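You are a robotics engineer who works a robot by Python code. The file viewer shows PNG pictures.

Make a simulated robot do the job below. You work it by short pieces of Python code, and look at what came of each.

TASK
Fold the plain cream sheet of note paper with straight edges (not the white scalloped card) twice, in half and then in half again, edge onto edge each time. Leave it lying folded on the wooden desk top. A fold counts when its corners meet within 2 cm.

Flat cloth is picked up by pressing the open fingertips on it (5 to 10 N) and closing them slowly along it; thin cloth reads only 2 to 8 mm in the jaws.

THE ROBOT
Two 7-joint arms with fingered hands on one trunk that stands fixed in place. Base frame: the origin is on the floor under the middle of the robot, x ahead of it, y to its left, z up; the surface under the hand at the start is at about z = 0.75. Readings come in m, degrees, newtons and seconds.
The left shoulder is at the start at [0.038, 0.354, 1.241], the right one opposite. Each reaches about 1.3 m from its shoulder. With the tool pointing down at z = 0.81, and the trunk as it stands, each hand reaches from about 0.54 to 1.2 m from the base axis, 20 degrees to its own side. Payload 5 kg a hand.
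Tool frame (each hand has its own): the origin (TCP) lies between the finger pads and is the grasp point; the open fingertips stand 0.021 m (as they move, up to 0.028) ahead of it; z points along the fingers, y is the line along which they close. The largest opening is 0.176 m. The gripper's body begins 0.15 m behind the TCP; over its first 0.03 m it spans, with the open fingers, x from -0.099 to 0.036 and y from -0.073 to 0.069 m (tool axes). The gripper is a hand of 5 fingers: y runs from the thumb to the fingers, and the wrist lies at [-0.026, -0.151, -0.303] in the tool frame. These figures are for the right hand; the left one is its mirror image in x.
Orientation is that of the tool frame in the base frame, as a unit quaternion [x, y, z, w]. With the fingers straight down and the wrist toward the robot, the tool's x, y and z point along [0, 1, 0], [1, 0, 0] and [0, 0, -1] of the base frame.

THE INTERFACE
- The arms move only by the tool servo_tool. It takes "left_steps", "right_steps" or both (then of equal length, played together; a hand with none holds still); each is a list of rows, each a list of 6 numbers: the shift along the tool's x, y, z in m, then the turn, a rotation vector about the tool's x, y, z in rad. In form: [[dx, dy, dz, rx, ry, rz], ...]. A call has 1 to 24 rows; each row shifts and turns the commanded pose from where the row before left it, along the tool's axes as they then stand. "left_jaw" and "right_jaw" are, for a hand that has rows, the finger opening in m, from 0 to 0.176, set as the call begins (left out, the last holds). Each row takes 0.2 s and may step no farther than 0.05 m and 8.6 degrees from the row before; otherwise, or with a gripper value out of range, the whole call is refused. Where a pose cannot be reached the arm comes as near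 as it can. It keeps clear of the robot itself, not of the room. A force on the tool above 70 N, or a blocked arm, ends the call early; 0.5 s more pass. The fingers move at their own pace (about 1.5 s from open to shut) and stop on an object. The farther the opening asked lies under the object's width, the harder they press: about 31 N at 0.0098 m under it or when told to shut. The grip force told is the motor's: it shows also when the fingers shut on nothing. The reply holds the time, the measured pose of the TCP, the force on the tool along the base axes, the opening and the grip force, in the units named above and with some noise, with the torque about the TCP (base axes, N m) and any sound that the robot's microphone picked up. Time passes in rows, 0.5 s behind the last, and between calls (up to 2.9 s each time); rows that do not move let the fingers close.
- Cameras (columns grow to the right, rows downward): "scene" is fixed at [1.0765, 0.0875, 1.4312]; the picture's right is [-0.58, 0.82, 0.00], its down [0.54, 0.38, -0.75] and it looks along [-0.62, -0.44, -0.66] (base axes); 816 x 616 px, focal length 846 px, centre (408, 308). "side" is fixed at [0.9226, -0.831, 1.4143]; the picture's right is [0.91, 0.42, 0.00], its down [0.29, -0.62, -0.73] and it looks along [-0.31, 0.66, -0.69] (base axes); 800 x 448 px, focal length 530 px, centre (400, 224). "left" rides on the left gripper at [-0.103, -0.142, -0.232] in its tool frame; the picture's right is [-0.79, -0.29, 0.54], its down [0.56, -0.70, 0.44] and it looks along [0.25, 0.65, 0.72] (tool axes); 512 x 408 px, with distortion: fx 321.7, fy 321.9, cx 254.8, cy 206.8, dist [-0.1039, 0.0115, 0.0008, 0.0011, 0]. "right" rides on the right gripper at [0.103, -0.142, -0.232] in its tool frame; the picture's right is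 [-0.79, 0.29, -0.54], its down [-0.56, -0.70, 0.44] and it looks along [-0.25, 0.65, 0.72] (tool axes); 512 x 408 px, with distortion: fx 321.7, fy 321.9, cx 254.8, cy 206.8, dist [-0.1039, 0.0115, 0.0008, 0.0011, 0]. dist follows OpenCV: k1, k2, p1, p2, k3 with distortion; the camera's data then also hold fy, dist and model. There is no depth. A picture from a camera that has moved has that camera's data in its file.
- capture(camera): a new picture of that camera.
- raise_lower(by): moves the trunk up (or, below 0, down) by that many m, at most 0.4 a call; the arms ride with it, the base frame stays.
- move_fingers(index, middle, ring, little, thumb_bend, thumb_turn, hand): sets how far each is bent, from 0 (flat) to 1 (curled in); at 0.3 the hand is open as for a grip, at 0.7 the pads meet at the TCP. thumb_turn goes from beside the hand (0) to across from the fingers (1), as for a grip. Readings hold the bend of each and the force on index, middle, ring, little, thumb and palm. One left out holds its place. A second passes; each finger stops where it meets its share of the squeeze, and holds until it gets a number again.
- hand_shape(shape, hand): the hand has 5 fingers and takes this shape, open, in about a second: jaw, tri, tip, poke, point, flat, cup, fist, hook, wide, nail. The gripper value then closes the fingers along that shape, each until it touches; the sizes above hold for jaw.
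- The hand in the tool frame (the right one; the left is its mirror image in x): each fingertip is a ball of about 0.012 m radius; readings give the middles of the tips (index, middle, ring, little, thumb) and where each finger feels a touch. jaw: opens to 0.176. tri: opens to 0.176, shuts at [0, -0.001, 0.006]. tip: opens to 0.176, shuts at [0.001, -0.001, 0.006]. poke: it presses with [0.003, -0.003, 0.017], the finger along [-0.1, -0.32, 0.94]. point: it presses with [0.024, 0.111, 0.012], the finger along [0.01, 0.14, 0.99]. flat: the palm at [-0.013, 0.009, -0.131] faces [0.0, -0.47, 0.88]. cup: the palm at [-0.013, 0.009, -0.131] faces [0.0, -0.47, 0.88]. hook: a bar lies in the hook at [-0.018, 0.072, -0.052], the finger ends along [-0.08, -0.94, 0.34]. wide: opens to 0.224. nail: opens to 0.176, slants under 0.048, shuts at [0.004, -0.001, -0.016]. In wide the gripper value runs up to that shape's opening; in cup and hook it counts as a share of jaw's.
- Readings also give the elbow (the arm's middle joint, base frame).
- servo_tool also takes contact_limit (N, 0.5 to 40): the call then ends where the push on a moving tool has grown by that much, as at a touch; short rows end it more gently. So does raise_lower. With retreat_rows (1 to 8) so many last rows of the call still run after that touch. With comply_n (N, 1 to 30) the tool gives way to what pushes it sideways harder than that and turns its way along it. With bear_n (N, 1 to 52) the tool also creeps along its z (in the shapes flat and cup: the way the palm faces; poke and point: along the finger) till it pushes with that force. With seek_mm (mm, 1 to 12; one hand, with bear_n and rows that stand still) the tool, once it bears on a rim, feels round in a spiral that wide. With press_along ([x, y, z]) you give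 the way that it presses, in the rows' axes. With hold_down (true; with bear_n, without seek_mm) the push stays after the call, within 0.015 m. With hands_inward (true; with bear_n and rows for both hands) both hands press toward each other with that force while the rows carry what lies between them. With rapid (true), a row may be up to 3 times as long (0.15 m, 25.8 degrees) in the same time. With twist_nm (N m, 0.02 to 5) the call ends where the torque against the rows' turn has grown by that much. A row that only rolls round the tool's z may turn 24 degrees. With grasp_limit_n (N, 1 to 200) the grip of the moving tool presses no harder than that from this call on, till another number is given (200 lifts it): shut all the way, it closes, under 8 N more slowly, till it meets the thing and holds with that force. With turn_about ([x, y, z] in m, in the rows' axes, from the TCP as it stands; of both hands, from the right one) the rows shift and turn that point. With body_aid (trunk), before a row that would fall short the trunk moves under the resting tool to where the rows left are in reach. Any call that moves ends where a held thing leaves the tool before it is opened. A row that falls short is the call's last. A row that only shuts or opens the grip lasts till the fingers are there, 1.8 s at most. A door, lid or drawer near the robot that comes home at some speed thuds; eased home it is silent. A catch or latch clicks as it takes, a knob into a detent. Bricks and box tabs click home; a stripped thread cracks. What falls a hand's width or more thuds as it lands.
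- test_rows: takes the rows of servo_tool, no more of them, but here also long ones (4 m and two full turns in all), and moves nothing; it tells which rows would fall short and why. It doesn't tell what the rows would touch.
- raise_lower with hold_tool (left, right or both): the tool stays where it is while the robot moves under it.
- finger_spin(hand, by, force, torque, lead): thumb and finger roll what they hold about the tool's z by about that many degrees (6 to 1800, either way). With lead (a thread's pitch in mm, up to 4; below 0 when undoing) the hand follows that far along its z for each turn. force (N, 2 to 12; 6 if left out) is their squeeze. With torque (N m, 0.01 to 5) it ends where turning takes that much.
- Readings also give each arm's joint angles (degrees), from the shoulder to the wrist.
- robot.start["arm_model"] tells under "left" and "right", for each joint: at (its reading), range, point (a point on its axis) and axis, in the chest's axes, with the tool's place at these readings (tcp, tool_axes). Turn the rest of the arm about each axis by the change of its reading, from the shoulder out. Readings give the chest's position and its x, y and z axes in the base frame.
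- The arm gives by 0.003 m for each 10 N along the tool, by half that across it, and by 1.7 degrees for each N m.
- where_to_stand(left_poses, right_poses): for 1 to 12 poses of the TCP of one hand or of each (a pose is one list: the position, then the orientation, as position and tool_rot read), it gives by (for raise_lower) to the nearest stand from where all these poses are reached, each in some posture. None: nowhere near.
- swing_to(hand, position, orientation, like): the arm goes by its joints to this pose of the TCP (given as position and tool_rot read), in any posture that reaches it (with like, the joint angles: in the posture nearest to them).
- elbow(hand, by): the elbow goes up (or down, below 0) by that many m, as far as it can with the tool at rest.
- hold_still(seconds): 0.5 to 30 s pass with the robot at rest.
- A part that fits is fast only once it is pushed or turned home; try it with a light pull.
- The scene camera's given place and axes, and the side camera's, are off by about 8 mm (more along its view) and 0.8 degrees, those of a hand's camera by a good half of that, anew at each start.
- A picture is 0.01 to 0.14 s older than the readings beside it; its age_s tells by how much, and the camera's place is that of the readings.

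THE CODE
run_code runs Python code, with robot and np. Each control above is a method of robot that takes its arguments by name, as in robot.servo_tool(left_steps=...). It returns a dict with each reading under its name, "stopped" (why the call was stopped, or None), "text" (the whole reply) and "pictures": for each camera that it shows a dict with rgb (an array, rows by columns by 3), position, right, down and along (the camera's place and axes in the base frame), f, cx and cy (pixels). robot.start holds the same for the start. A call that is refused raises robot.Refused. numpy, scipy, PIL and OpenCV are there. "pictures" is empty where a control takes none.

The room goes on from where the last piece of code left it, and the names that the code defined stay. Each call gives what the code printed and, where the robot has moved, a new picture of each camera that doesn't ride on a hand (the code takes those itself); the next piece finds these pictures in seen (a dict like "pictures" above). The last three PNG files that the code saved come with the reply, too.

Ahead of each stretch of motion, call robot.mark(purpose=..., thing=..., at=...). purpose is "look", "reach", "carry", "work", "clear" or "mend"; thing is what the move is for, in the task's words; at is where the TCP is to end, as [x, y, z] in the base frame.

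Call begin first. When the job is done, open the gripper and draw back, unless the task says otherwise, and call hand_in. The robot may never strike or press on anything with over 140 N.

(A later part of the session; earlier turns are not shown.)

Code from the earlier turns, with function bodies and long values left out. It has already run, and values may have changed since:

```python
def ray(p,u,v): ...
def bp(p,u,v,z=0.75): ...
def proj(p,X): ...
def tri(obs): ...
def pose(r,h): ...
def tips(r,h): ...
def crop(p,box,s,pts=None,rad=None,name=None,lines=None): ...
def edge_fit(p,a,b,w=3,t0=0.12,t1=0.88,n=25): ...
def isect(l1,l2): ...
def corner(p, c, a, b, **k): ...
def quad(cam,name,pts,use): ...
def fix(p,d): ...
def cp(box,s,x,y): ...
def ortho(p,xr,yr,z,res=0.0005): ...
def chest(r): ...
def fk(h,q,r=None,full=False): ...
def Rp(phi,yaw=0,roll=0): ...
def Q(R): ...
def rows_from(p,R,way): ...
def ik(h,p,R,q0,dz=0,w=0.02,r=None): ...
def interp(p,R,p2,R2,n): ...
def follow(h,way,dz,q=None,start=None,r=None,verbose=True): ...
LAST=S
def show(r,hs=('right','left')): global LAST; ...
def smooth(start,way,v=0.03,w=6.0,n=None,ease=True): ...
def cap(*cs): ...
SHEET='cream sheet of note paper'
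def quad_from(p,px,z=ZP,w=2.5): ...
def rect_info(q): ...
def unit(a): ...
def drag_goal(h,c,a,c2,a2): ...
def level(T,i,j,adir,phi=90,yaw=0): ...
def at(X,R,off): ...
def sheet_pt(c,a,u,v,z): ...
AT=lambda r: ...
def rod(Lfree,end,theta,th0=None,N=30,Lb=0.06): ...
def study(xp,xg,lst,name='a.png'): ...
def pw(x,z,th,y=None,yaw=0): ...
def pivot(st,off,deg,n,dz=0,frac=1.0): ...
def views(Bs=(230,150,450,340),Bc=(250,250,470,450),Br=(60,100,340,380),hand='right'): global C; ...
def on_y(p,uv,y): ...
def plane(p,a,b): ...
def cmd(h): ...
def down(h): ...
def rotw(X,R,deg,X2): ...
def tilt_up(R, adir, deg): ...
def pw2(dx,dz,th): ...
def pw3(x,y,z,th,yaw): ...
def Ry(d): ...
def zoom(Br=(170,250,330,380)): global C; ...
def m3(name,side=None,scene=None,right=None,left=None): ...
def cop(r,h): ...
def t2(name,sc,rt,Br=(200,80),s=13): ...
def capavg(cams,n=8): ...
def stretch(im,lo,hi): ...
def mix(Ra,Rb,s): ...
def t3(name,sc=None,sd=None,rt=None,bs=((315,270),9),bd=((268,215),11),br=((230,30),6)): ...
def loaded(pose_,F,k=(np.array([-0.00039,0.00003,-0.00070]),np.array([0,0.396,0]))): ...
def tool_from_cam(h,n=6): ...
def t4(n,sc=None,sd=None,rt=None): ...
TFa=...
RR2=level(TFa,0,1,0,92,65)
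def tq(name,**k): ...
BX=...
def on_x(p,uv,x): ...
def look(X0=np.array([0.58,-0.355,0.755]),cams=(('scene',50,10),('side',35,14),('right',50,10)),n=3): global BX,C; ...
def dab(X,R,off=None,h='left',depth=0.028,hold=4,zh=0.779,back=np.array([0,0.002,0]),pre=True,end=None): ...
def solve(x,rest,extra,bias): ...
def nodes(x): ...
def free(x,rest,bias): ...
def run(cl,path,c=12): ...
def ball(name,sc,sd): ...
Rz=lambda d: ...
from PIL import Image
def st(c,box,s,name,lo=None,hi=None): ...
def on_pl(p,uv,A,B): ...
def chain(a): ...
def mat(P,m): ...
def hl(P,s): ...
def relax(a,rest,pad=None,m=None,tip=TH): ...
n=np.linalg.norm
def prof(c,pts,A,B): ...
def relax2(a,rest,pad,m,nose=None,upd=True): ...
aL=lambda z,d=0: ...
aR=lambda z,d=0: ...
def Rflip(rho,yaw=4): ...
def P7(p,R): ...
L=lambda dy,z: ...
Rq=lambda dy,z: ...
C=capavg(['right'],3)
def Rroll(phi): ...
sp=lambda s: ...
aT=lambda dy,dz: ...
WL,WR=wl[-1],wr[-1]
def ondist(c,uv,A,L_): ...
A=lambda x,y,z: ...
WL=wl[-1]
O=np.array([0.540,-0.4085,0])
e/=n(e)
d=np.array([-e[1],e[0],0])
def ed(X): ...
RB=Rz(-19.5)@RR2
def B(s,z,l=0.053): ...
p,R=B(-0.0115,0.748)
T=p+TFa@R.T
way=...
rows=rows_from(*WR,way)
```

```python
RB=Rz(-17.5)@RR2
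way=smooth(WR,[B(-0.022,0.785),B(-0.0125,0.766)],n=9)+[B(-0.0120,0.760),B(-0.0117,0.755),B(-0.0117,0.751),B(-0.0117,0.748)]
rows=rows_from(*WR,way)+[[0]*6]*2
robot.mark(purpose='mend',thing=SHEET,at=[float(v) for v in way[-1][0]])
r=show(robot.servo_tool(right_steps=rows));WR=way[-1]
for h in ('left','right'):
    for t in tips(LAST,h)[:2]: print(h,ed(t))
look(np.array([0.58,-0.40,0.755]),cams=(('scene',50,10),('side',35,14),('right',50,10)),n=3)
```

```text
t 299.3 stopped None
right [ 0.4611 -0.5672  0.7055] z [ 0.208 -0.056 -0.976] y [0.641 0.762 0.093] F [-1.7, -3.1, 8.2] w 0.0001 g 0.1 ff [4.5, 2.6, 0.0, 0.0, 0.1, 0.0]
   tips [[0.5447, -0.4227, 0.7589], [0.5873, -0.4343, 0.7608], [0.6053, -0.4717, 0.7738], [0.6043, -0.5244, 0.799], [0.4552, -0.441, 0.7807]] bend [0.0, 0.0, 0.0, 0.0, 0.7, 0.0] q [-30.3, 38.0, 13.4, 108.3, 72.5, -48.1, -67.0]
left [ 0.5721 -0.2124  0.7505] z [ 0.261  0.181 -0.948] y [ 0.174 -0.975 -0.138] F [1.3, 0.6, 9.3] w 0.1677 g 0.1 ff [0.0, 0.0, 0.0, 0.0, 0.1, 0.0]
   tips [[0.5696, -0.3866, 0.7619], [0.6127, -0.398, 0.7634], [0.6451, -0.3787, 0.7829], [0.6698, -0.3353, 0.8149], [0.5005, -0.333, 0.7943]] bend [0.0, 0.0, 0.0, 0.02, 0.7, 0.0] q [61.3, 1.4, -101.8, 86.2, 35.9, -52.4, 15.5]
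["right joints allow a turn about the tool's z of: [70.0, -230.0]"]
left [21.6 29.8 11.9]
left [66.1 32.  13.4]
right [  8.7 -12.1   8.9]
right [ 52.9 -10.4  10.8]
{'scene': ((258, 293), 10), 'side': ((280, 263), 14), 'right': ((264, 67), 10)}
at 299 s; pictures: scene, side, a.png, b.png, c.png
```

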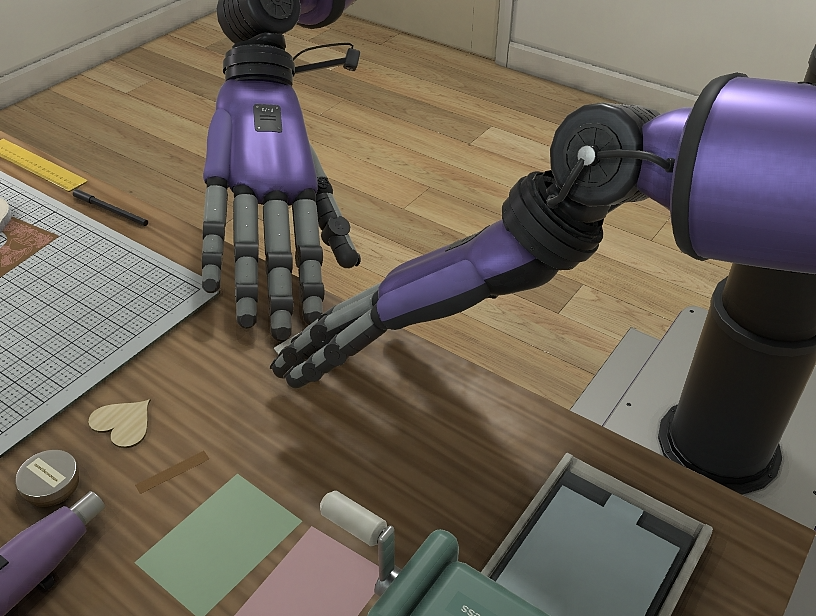

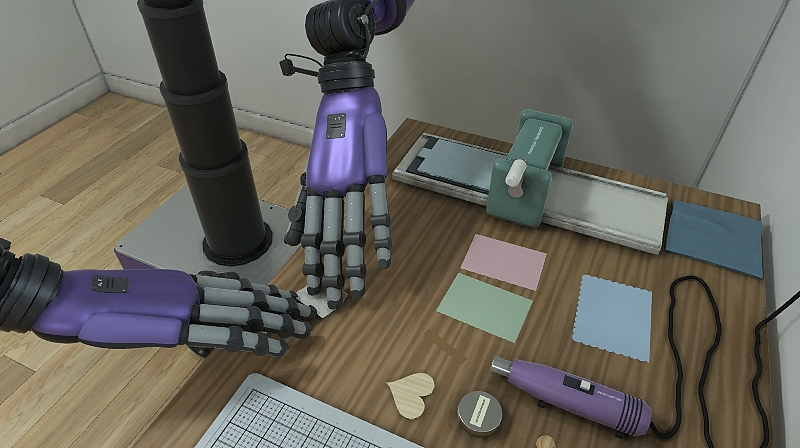

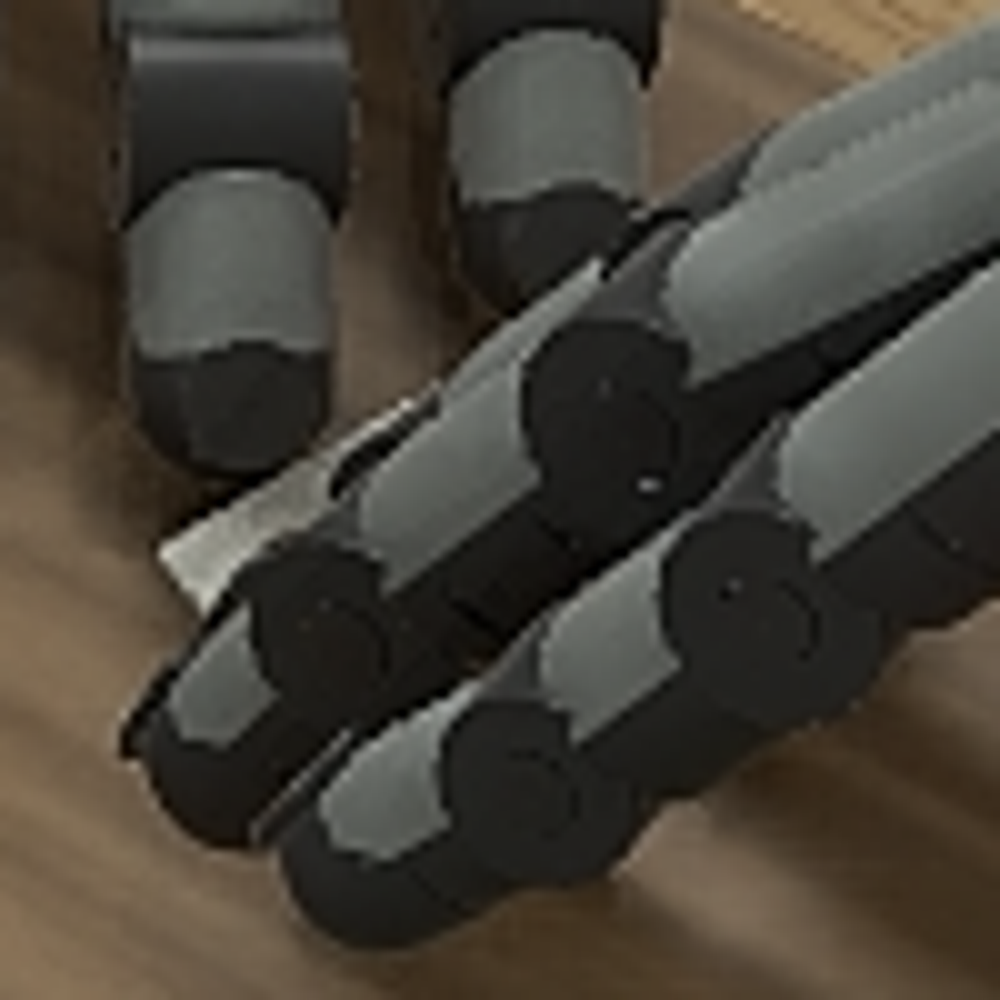

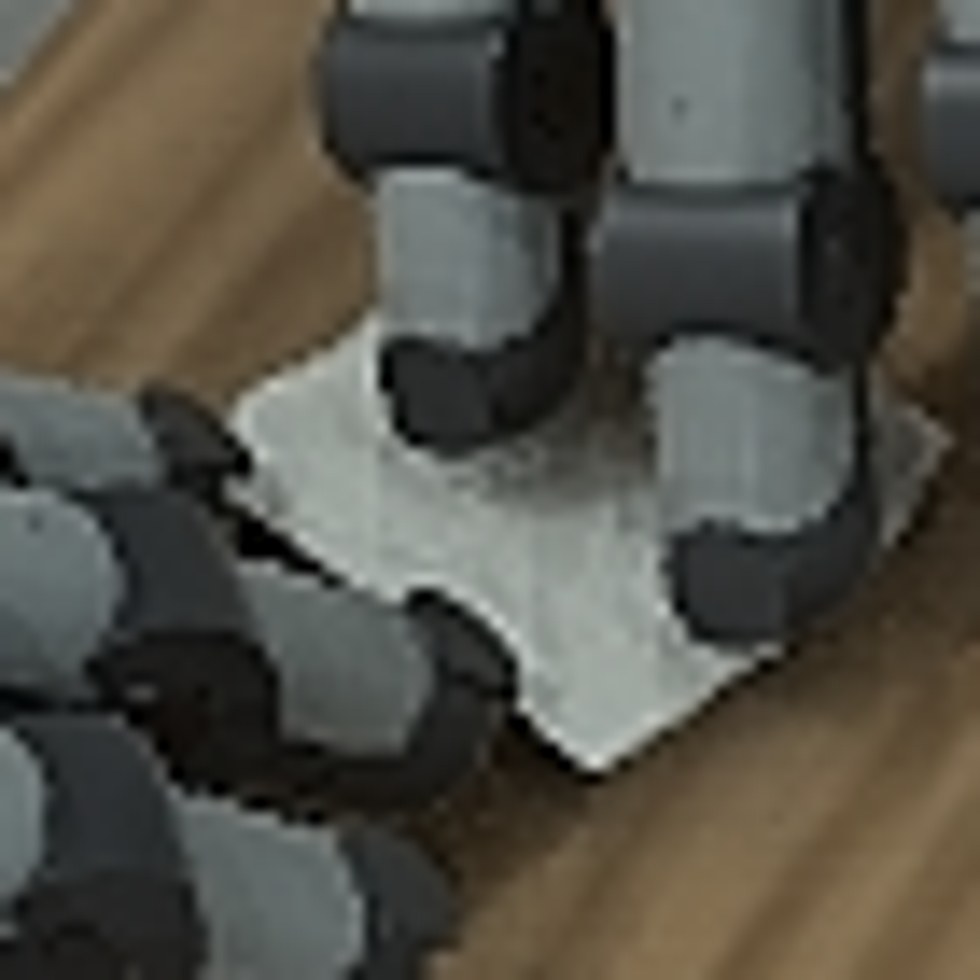

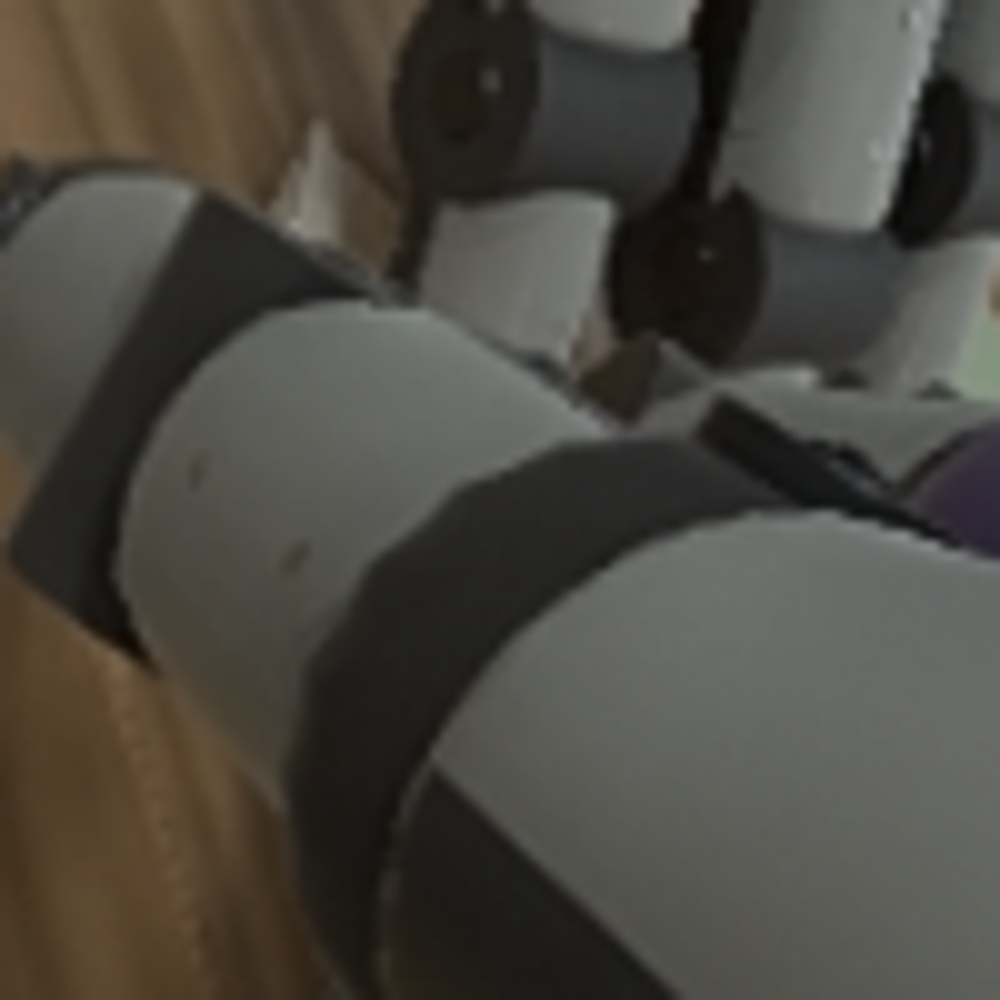

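```python
WL0=WL
way=[(WL0[0]-d*s,WL0[1]) for s in (0.002,0.004,0.006,0.0075,0.009)]
robot.mark(purpose='mend',thing=SHEET,at=[float(v) for v in way[-1][0]])
r=show(robot.servo_tool(left_steps=rows_from(*WL,way)+[[0]*6]*2));WL=way[-1]
def pads():
    for h in ('left','right'):
        print(h,[ed(t).tolist() for t in tips(LAST,h)[:2]],'Fd',round(float(np.array(LAST[h+'_wrist_force'])@d),1))
pads()
look(np.array([0.58,-0.40,0.755]),cams=(('scene',50,10),('side',35,14),('left',50,10)),n=3)
```

```text
t 301.2 stopped None
right [ 0.4608 -0.5668  0.7067] z [ 0.211 -0.055 -0.976] y [0.642 0.76  0.096] F [-2.1, -2.3, 8.5] w 0.0001 g 0.0 ff [4.5, 2.9, 0.1, 0.1, 0.1, 0.1]
   tips [[0.5446, -0.4236, 0.7608], [0.5866, -0.4361, 0.761], [0.605, -0.4716, 0.7755], [0.6039, -0.5243, 0.8007], [0.455, -0.4407, 0.7821]] bend [0.0, 0.0, 0.0, 0.0, 0.7, 0.0] q [-30.3, 38.0, 13.4, 108.3, 72.6, -48.0, -67.0]
left [ 0.5711 -0.2175  0.7488] z [ 0.259  0.181 -0.949] y [ 0.18  -0.974 -0.137] F [1.0, 5.1, 9.5] w 0.1677 g 0.1 ff [0.1, 0.1, 0.0, 0.0, 0.0, 0.0]
   tips [[0.5717, -0.3918, 0.7606], [0.6143, -0.4022, 0.7615], [0.6451, -0.3833, 0.7812], [0.6696, -0.3397, 0.8132], [0.5003, -0.3385, 0.7928]] bend [0.0, 0.0, 0.0, 0.02, 0.7, 0.0] q [61.1, 0.7, -101.6, 85.7, 35.8, -52.7, 15.8]
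["left joints allow a turn about the tool's z of: [70.0, -80.0]"]
left [[25.2, 25.5, 10.6], [69.0, 28.4, 11.5]] Fd 5.2
right [[8.9, -13.0, 10.8], [52.7, -12.3, 11.0]] Fd -2.8
{'scene': ((258, 293), 10), 'side': ((280, 263), 14), 'left': ((155, 77), 10)}
at 301 s; pictures: scene, side, a.png, b.png, c.png
```

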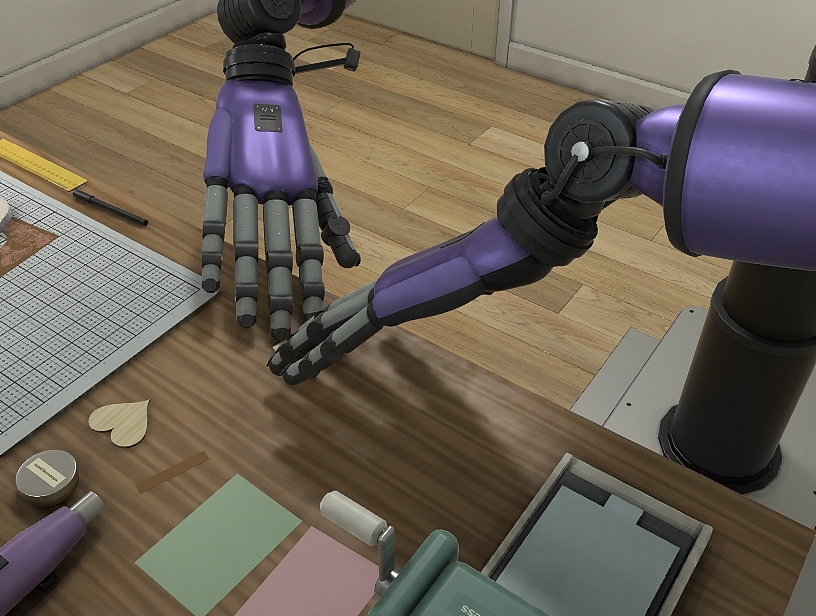

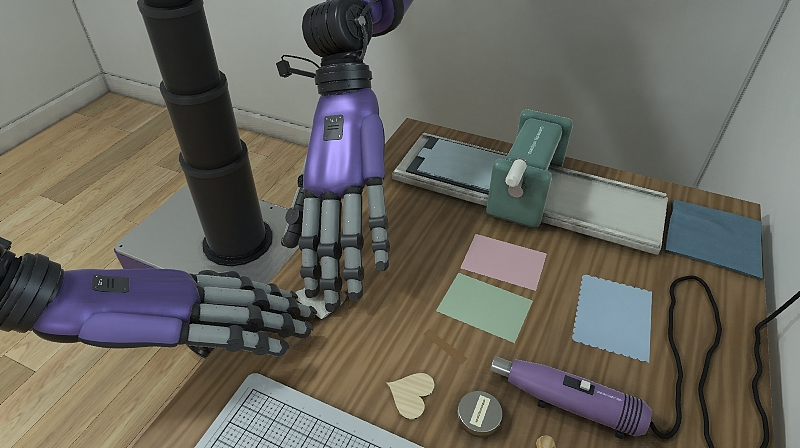

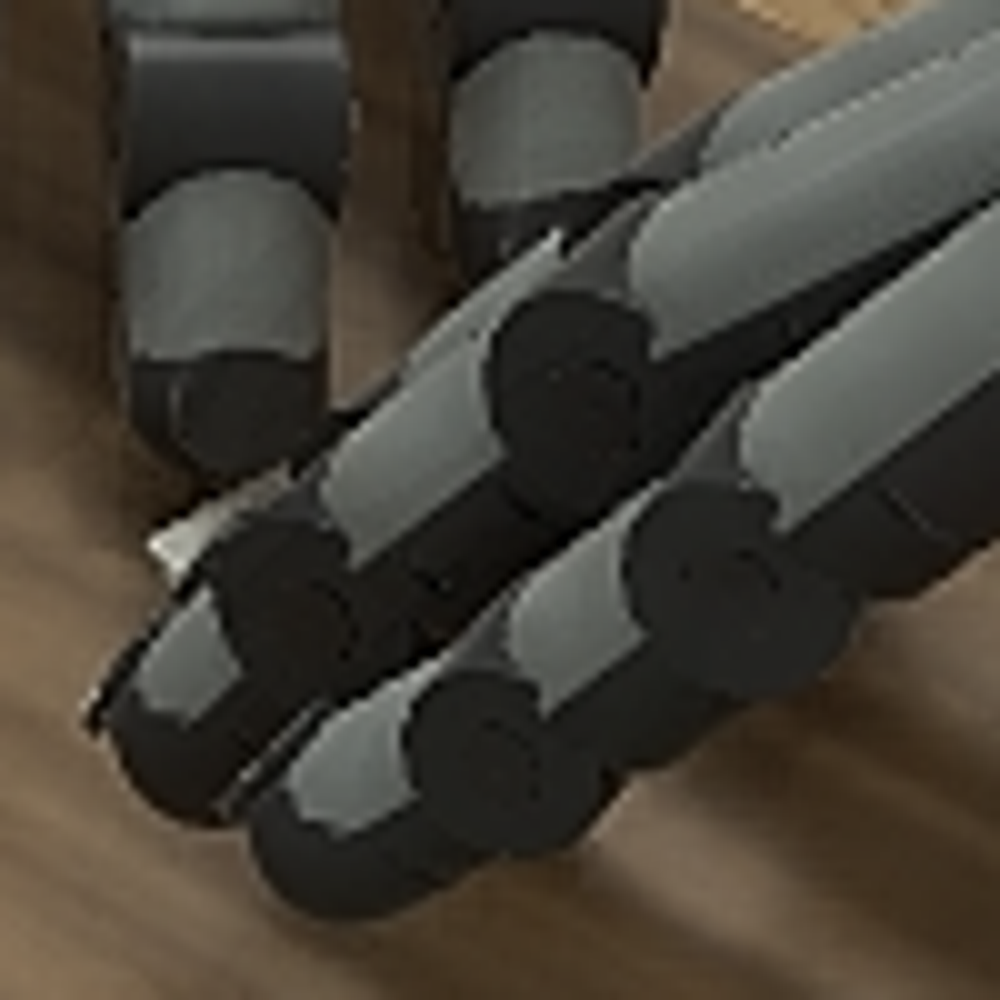

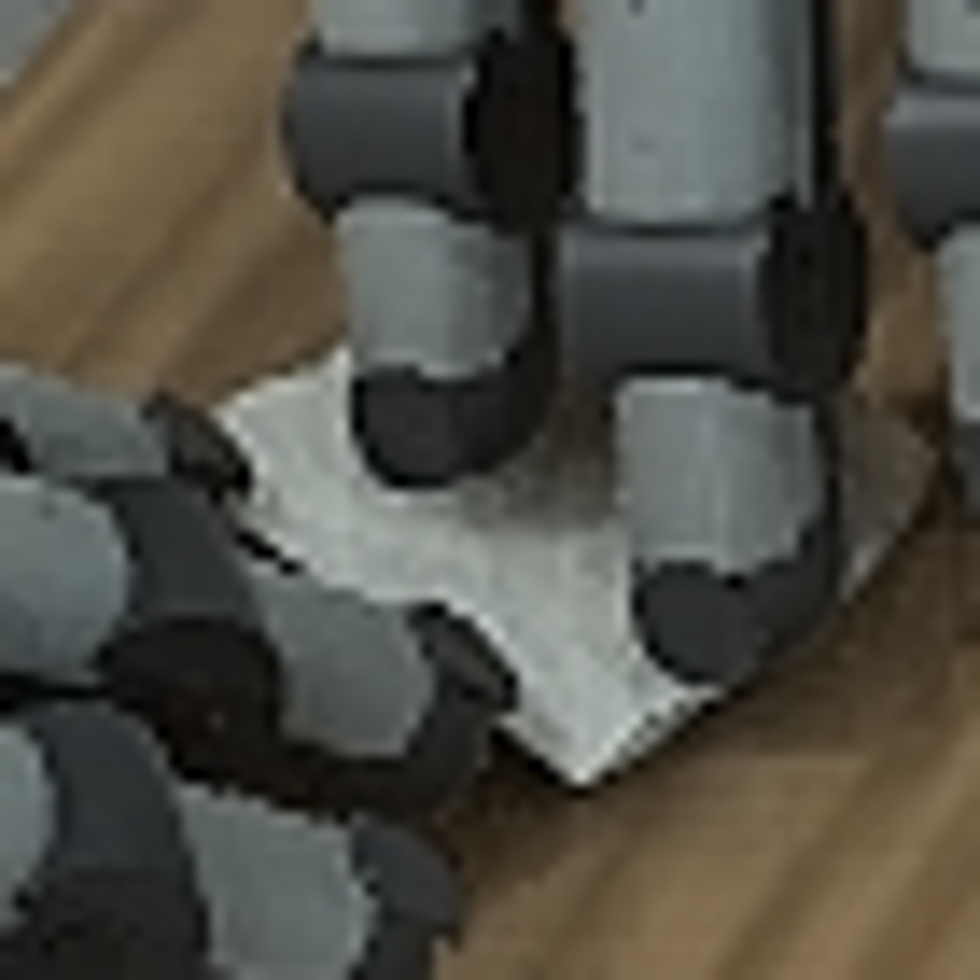

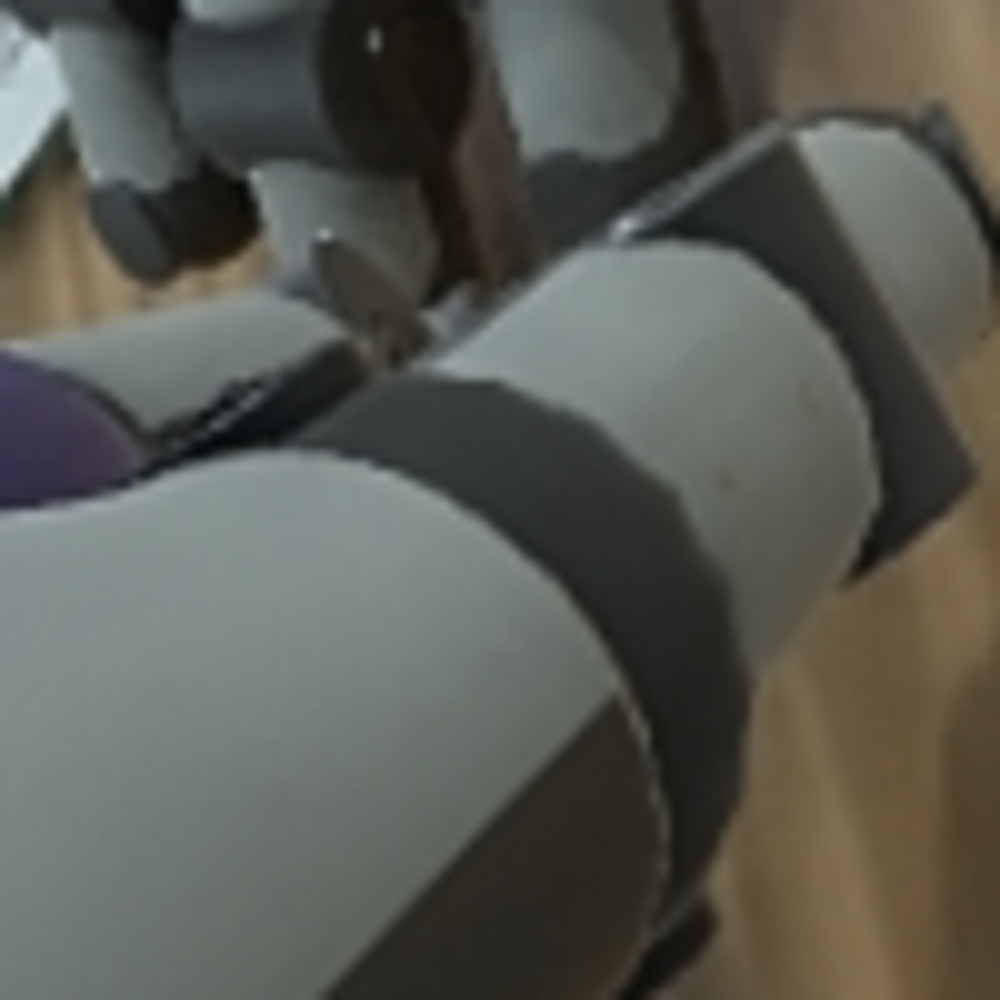

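```python
prevC=C
way=[(WL0[0]-d*s,WL0[1]) for s in (0.0105,0.012,0.013,0.014)]
robot.mark(purpose='mend',thing=SHEET,at=[float(v) for v in way[-1][0]])
r=show(robot.servo_tool(left_steps=rows_from(*WL,way)+[[0]*6]*2));WL=way[-1]
pads()
look(np.array([0.58,-0.40,0.755]),cams=(('scene',50,10),('side',35,14),('right',50,10)),n=3)
```

```text
t 302.9 stopped None
right [ 0.4603 -0.5664  0.7051] z [ 0.209 -0.055 -0.976] y [0.646 0.757 0.096] F [-1.5, -3.5, 7.6] w 0.1683 g 0.1 ff [3.6, 3.3, 0.1, 0.0, 0.1, 0.0]
   tips [[0.5448, -0.4236, 0.7592], [0.5867, -0.4367, 0.7593], [0.605, -0.4719, 0.7738], [0.6037, -0.5247, 0.7989], [0.4551, -0.4403, 0.7806]] bend [0.0, 0.0, 0.0, 0.0, 0.7, 0.0] q [-30.3, 37.9, 13.3, 108.2, 72.5, -47.9, -67.0]
left [ 0.5687 -0.2207  0.7502] z [ 0.259  0.179 -0.949] y [ 0.178 -0.975 -0.136] F [1.2, 7.5, 10.5] w 0.1677 g 0.1 ff [0.0, 0.0, 0.0, 0.0, 0.0, 0.1]
   tips [[0.5688, -0.3947, 0.761], [0.6105, -0.4057, 0.7621], [0.6424, -0.3866, 0.7829], [0.6669, -0.343, 0.8148], [0.4977, -0.3415, 0.7944]] bend [0.0, 0.0, 0.0, 0.02, 0.7, 0.0] q [58.6, 0.7, -98.9, 85.2, 34.6, -54.1, 13.3]
["left joints allow a turn about the tool's z of: [70.0, -80.0]"]
left [[23.3, 21.8, 11.0], [66.4, 24.0, 12.1]] Fd 7.5
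right [[9.1, -13.0, 9.2], [53.0, -12.8, 9.3]] Fd -3.8
{'scene': ((258, 293), 10), 'side': ((280, 263), 14), 'right': ((262, 66), 10)}
at 303 s; pictures: scene, side, a.png, b.png, c.png
```

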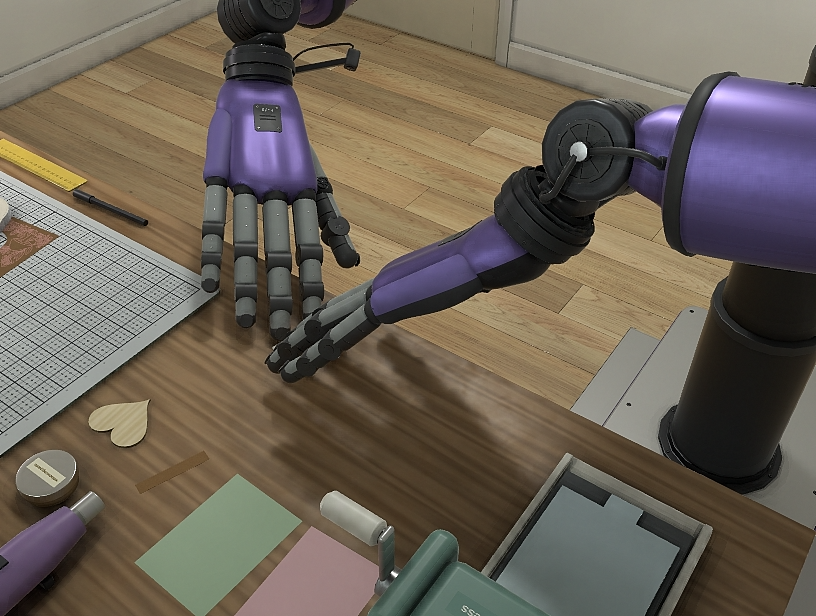

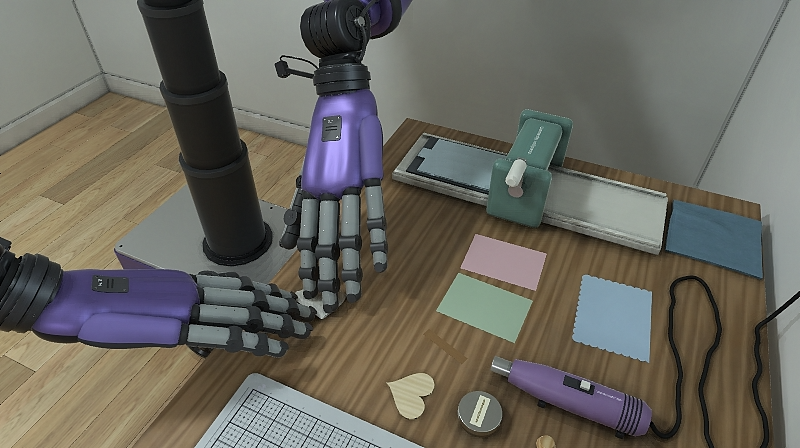

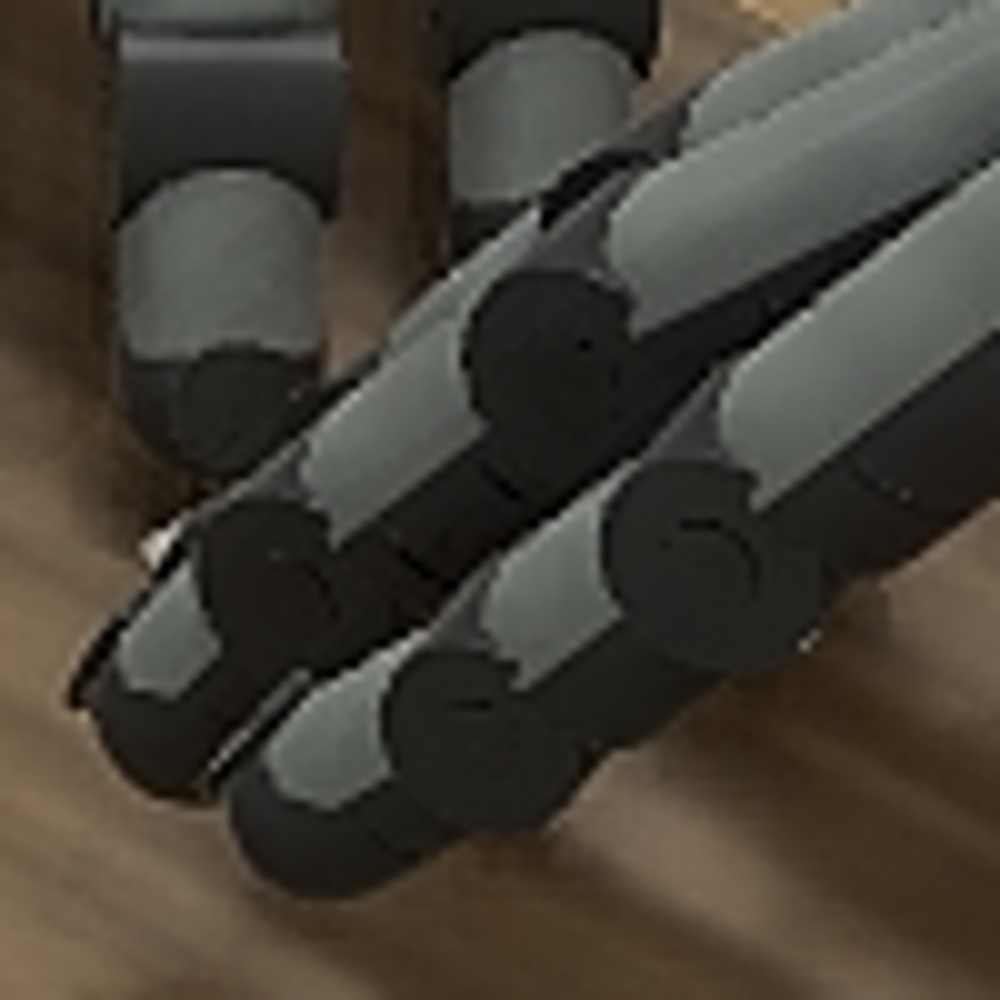

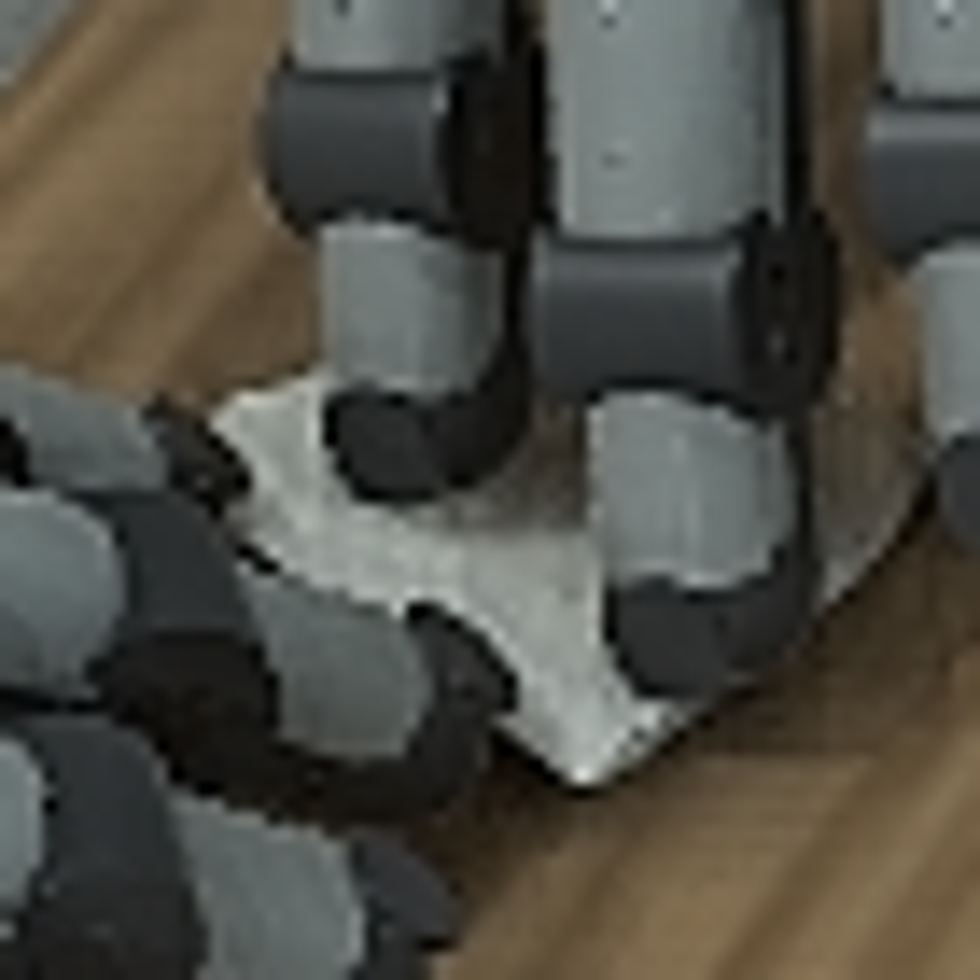

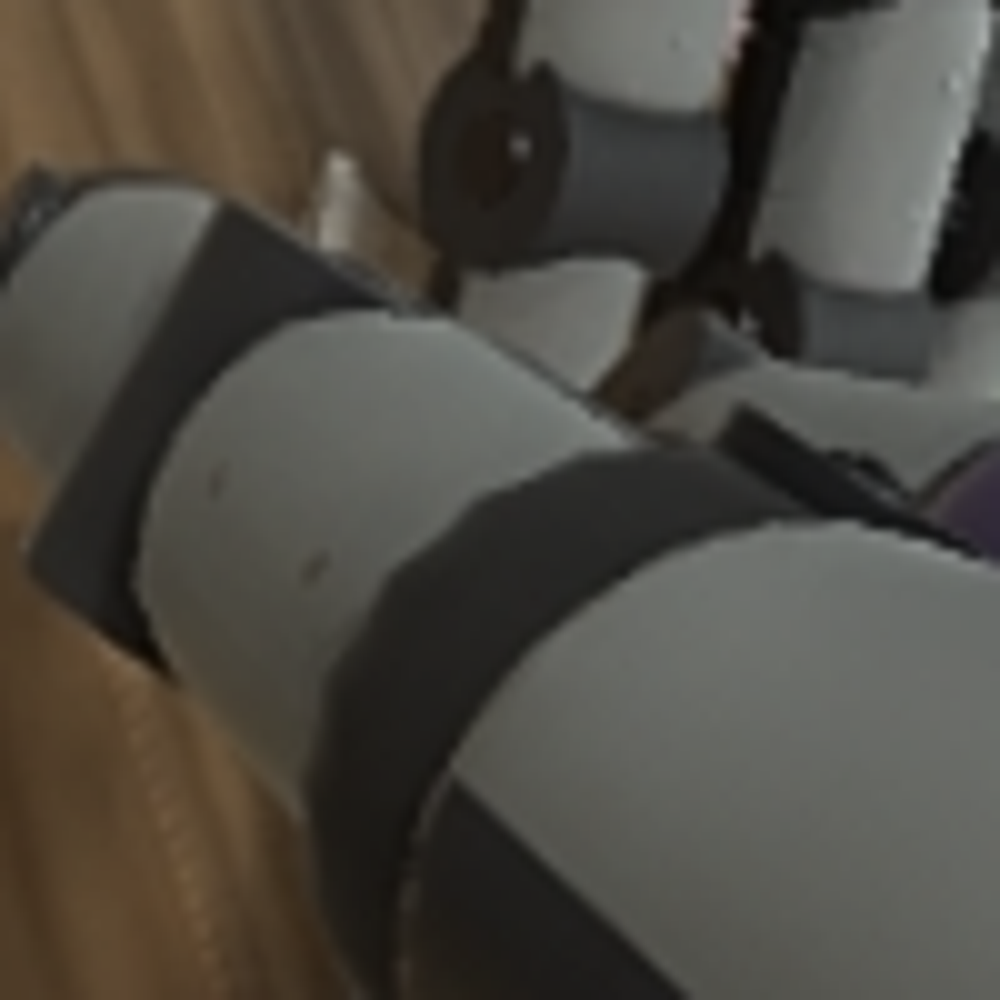

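```python
C3=capavg(['scene','side','right'],8)
def stg(img,box,s,g=0.5,lo=20,hi=210):
    im=img[box[1]:box[3],box[0]:box[2]].astype(float)
    im=np.clip((im-lo)/(hi-lo),0,1)**g*255
    return Image.fromarray(im.astype(np.uint8)).resize((im.shape[1]*s,im.shape[0]*s),Image.BICUBIC)
box=(290,278,355,328)
a=stg(prevC['side']['rgb'],box,16,0.6);b=stg(C3['side']['rgb'],box,16,0.6)
a.save('a.png');b.save('b.png')
C=C3
# contrast inside paper
stg(C3['side']['rgb'],box,16,1.0,120,200).save('c.png')
```

```text
at 303 s; pictures: a.png, b.png, c.png
```

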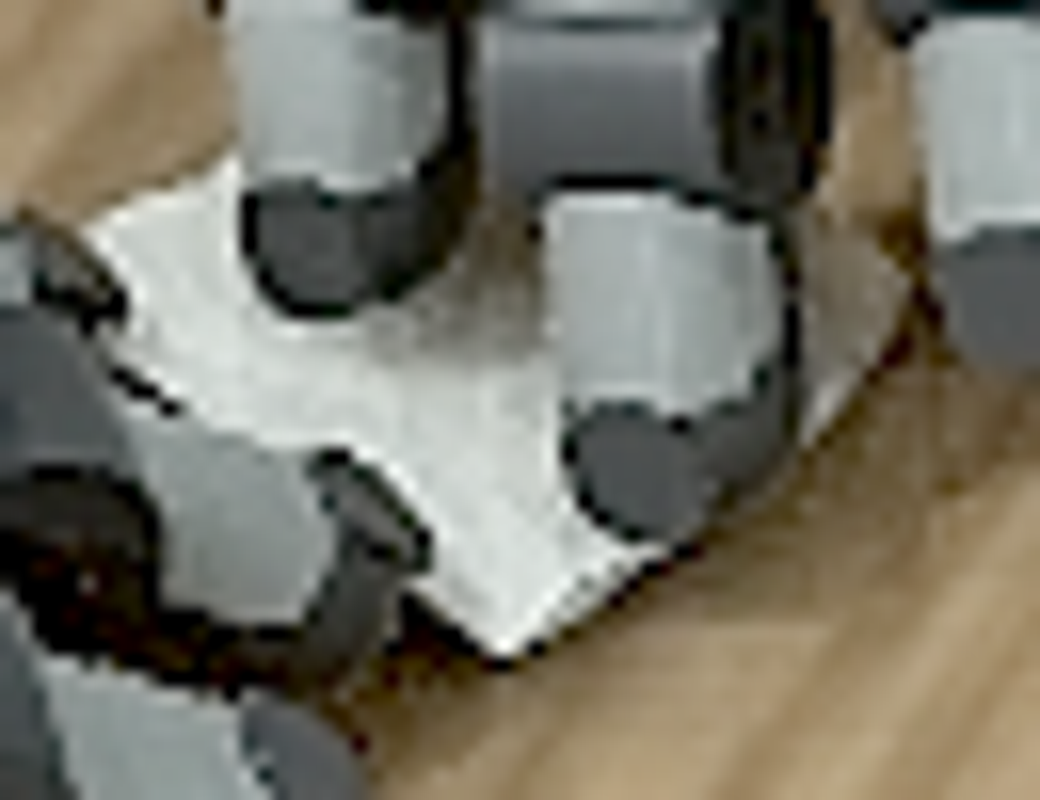

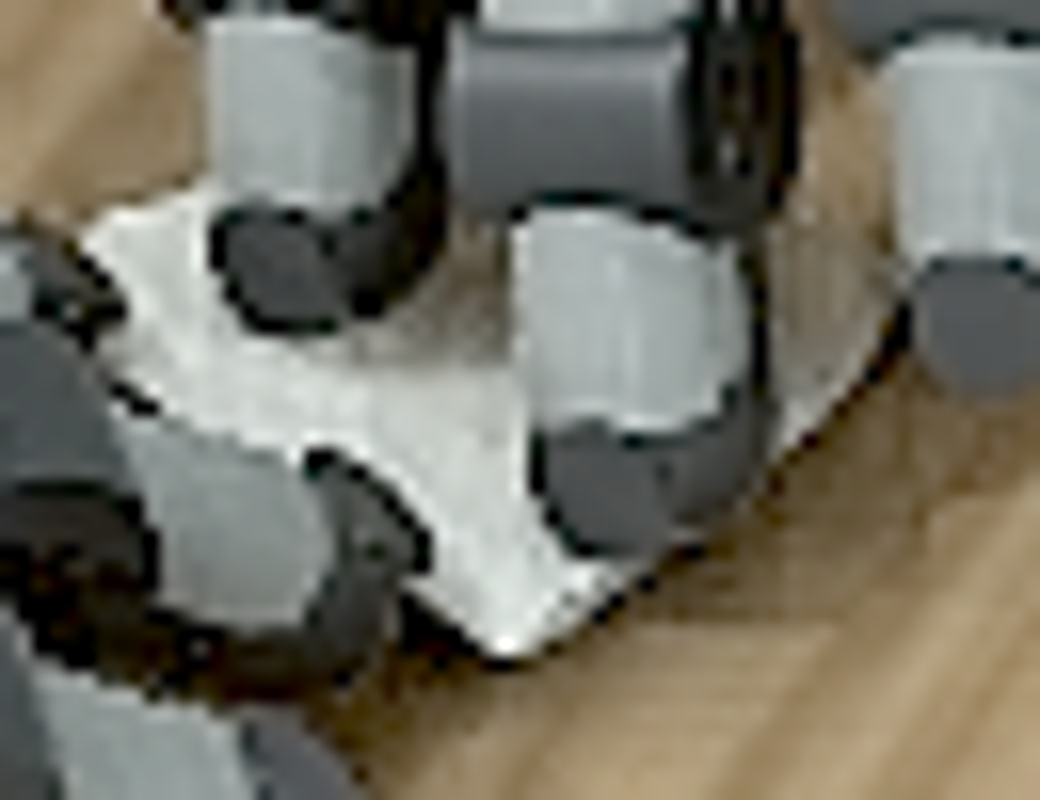

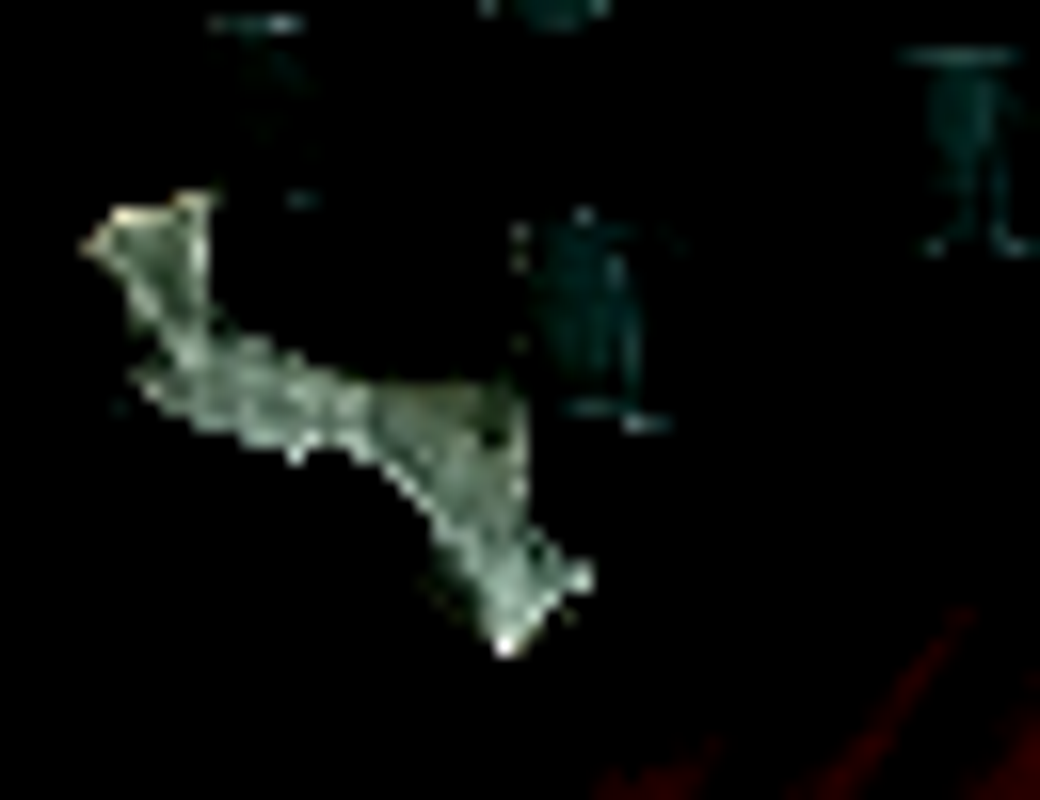

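```python
prevC=C
way=[(WL0[0]-d*s,WL0[1]) for s in (0.0155,0.017,0.018,0.019)]
robot.mark(purpose='mend',thing=SHEET,at=[float(v) for v in way[-1][0]])
r=show(robot.servo_tool(left_steps=rows_from(*WL,way)+[[0]*6]*2));WL=way[-1]
pads()
C=capavg(['scene','side','right'],6)
stg(C['side']['rgb'],box,16,0.6).save('a.png')
stg(C['scene']['rgb'],(255,300,335,390),11,0.6).save('b.png')
stg(C['right']['rgb'],(262,66,362,166),10,0.6).save('c.png')
```

```text
t 304.5 stopped None
right [ 0.4607 -0.5663  0.7053] z [ 0.208 -0.052 -0.977] y [0.644 0.759 0.097] F [-1.6, -3.6, 9.0] w 0.1683 g 0.2 ff [3.9, 1.5, 0.1, 0.1, 0.1, 0.0]
   tips [[0.5448, -0.4234, 0.7596], [0.5868, -0.4363, 0.7596], [0.6052, -0.4716, 0.774], [0.6041, -0.5244, 0.799], [0.4553, -0.4404, 0.7811]] bend [0.0, 0.0, 0.0, 0.0, 0.7, 0.0] q [-30.3, 38.0, 13.4, 108.2, 72.8, -48.0, -67.0]
left [ 0.5687 -0.2258  0.7502] z [ 0.261  0.179 -0.949] y [ 0.178 -0.975 -0.135] F [1.7, 5.3, 10.1] w 0.1677 g 0.0 ff [0.1, 0.0, 0.1, 0.0, 0.0, 0.1]
   tips [[0.5671, -0.4006, 0.7634], [0.6112, -0.4107, 0.7647], [0.6423, -0.3918, 0.783], [0.6668, -0.3481, 0.815], [0.4975, -0.3466, 0.7942]] bend [0.0, 0.0, 0.0, 0.02, 0.7, 0.0] q [54.5, 0.5, -94.0, 84.7, 32.7, -56.8, 8.8]
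["left joints allow a turn about the tool's z of: [70.0, -80.0]"]
left [[23.5, 15.7, 13.4], [68.5, 19.4, 14.7]] Fd 5.6
right [[9.1, -12.7, 9.6], [53.0, -12.4, 9.6]] Fd -3.9
at 304 s; pictures: scene, side, a.png, b.png, c.png
```

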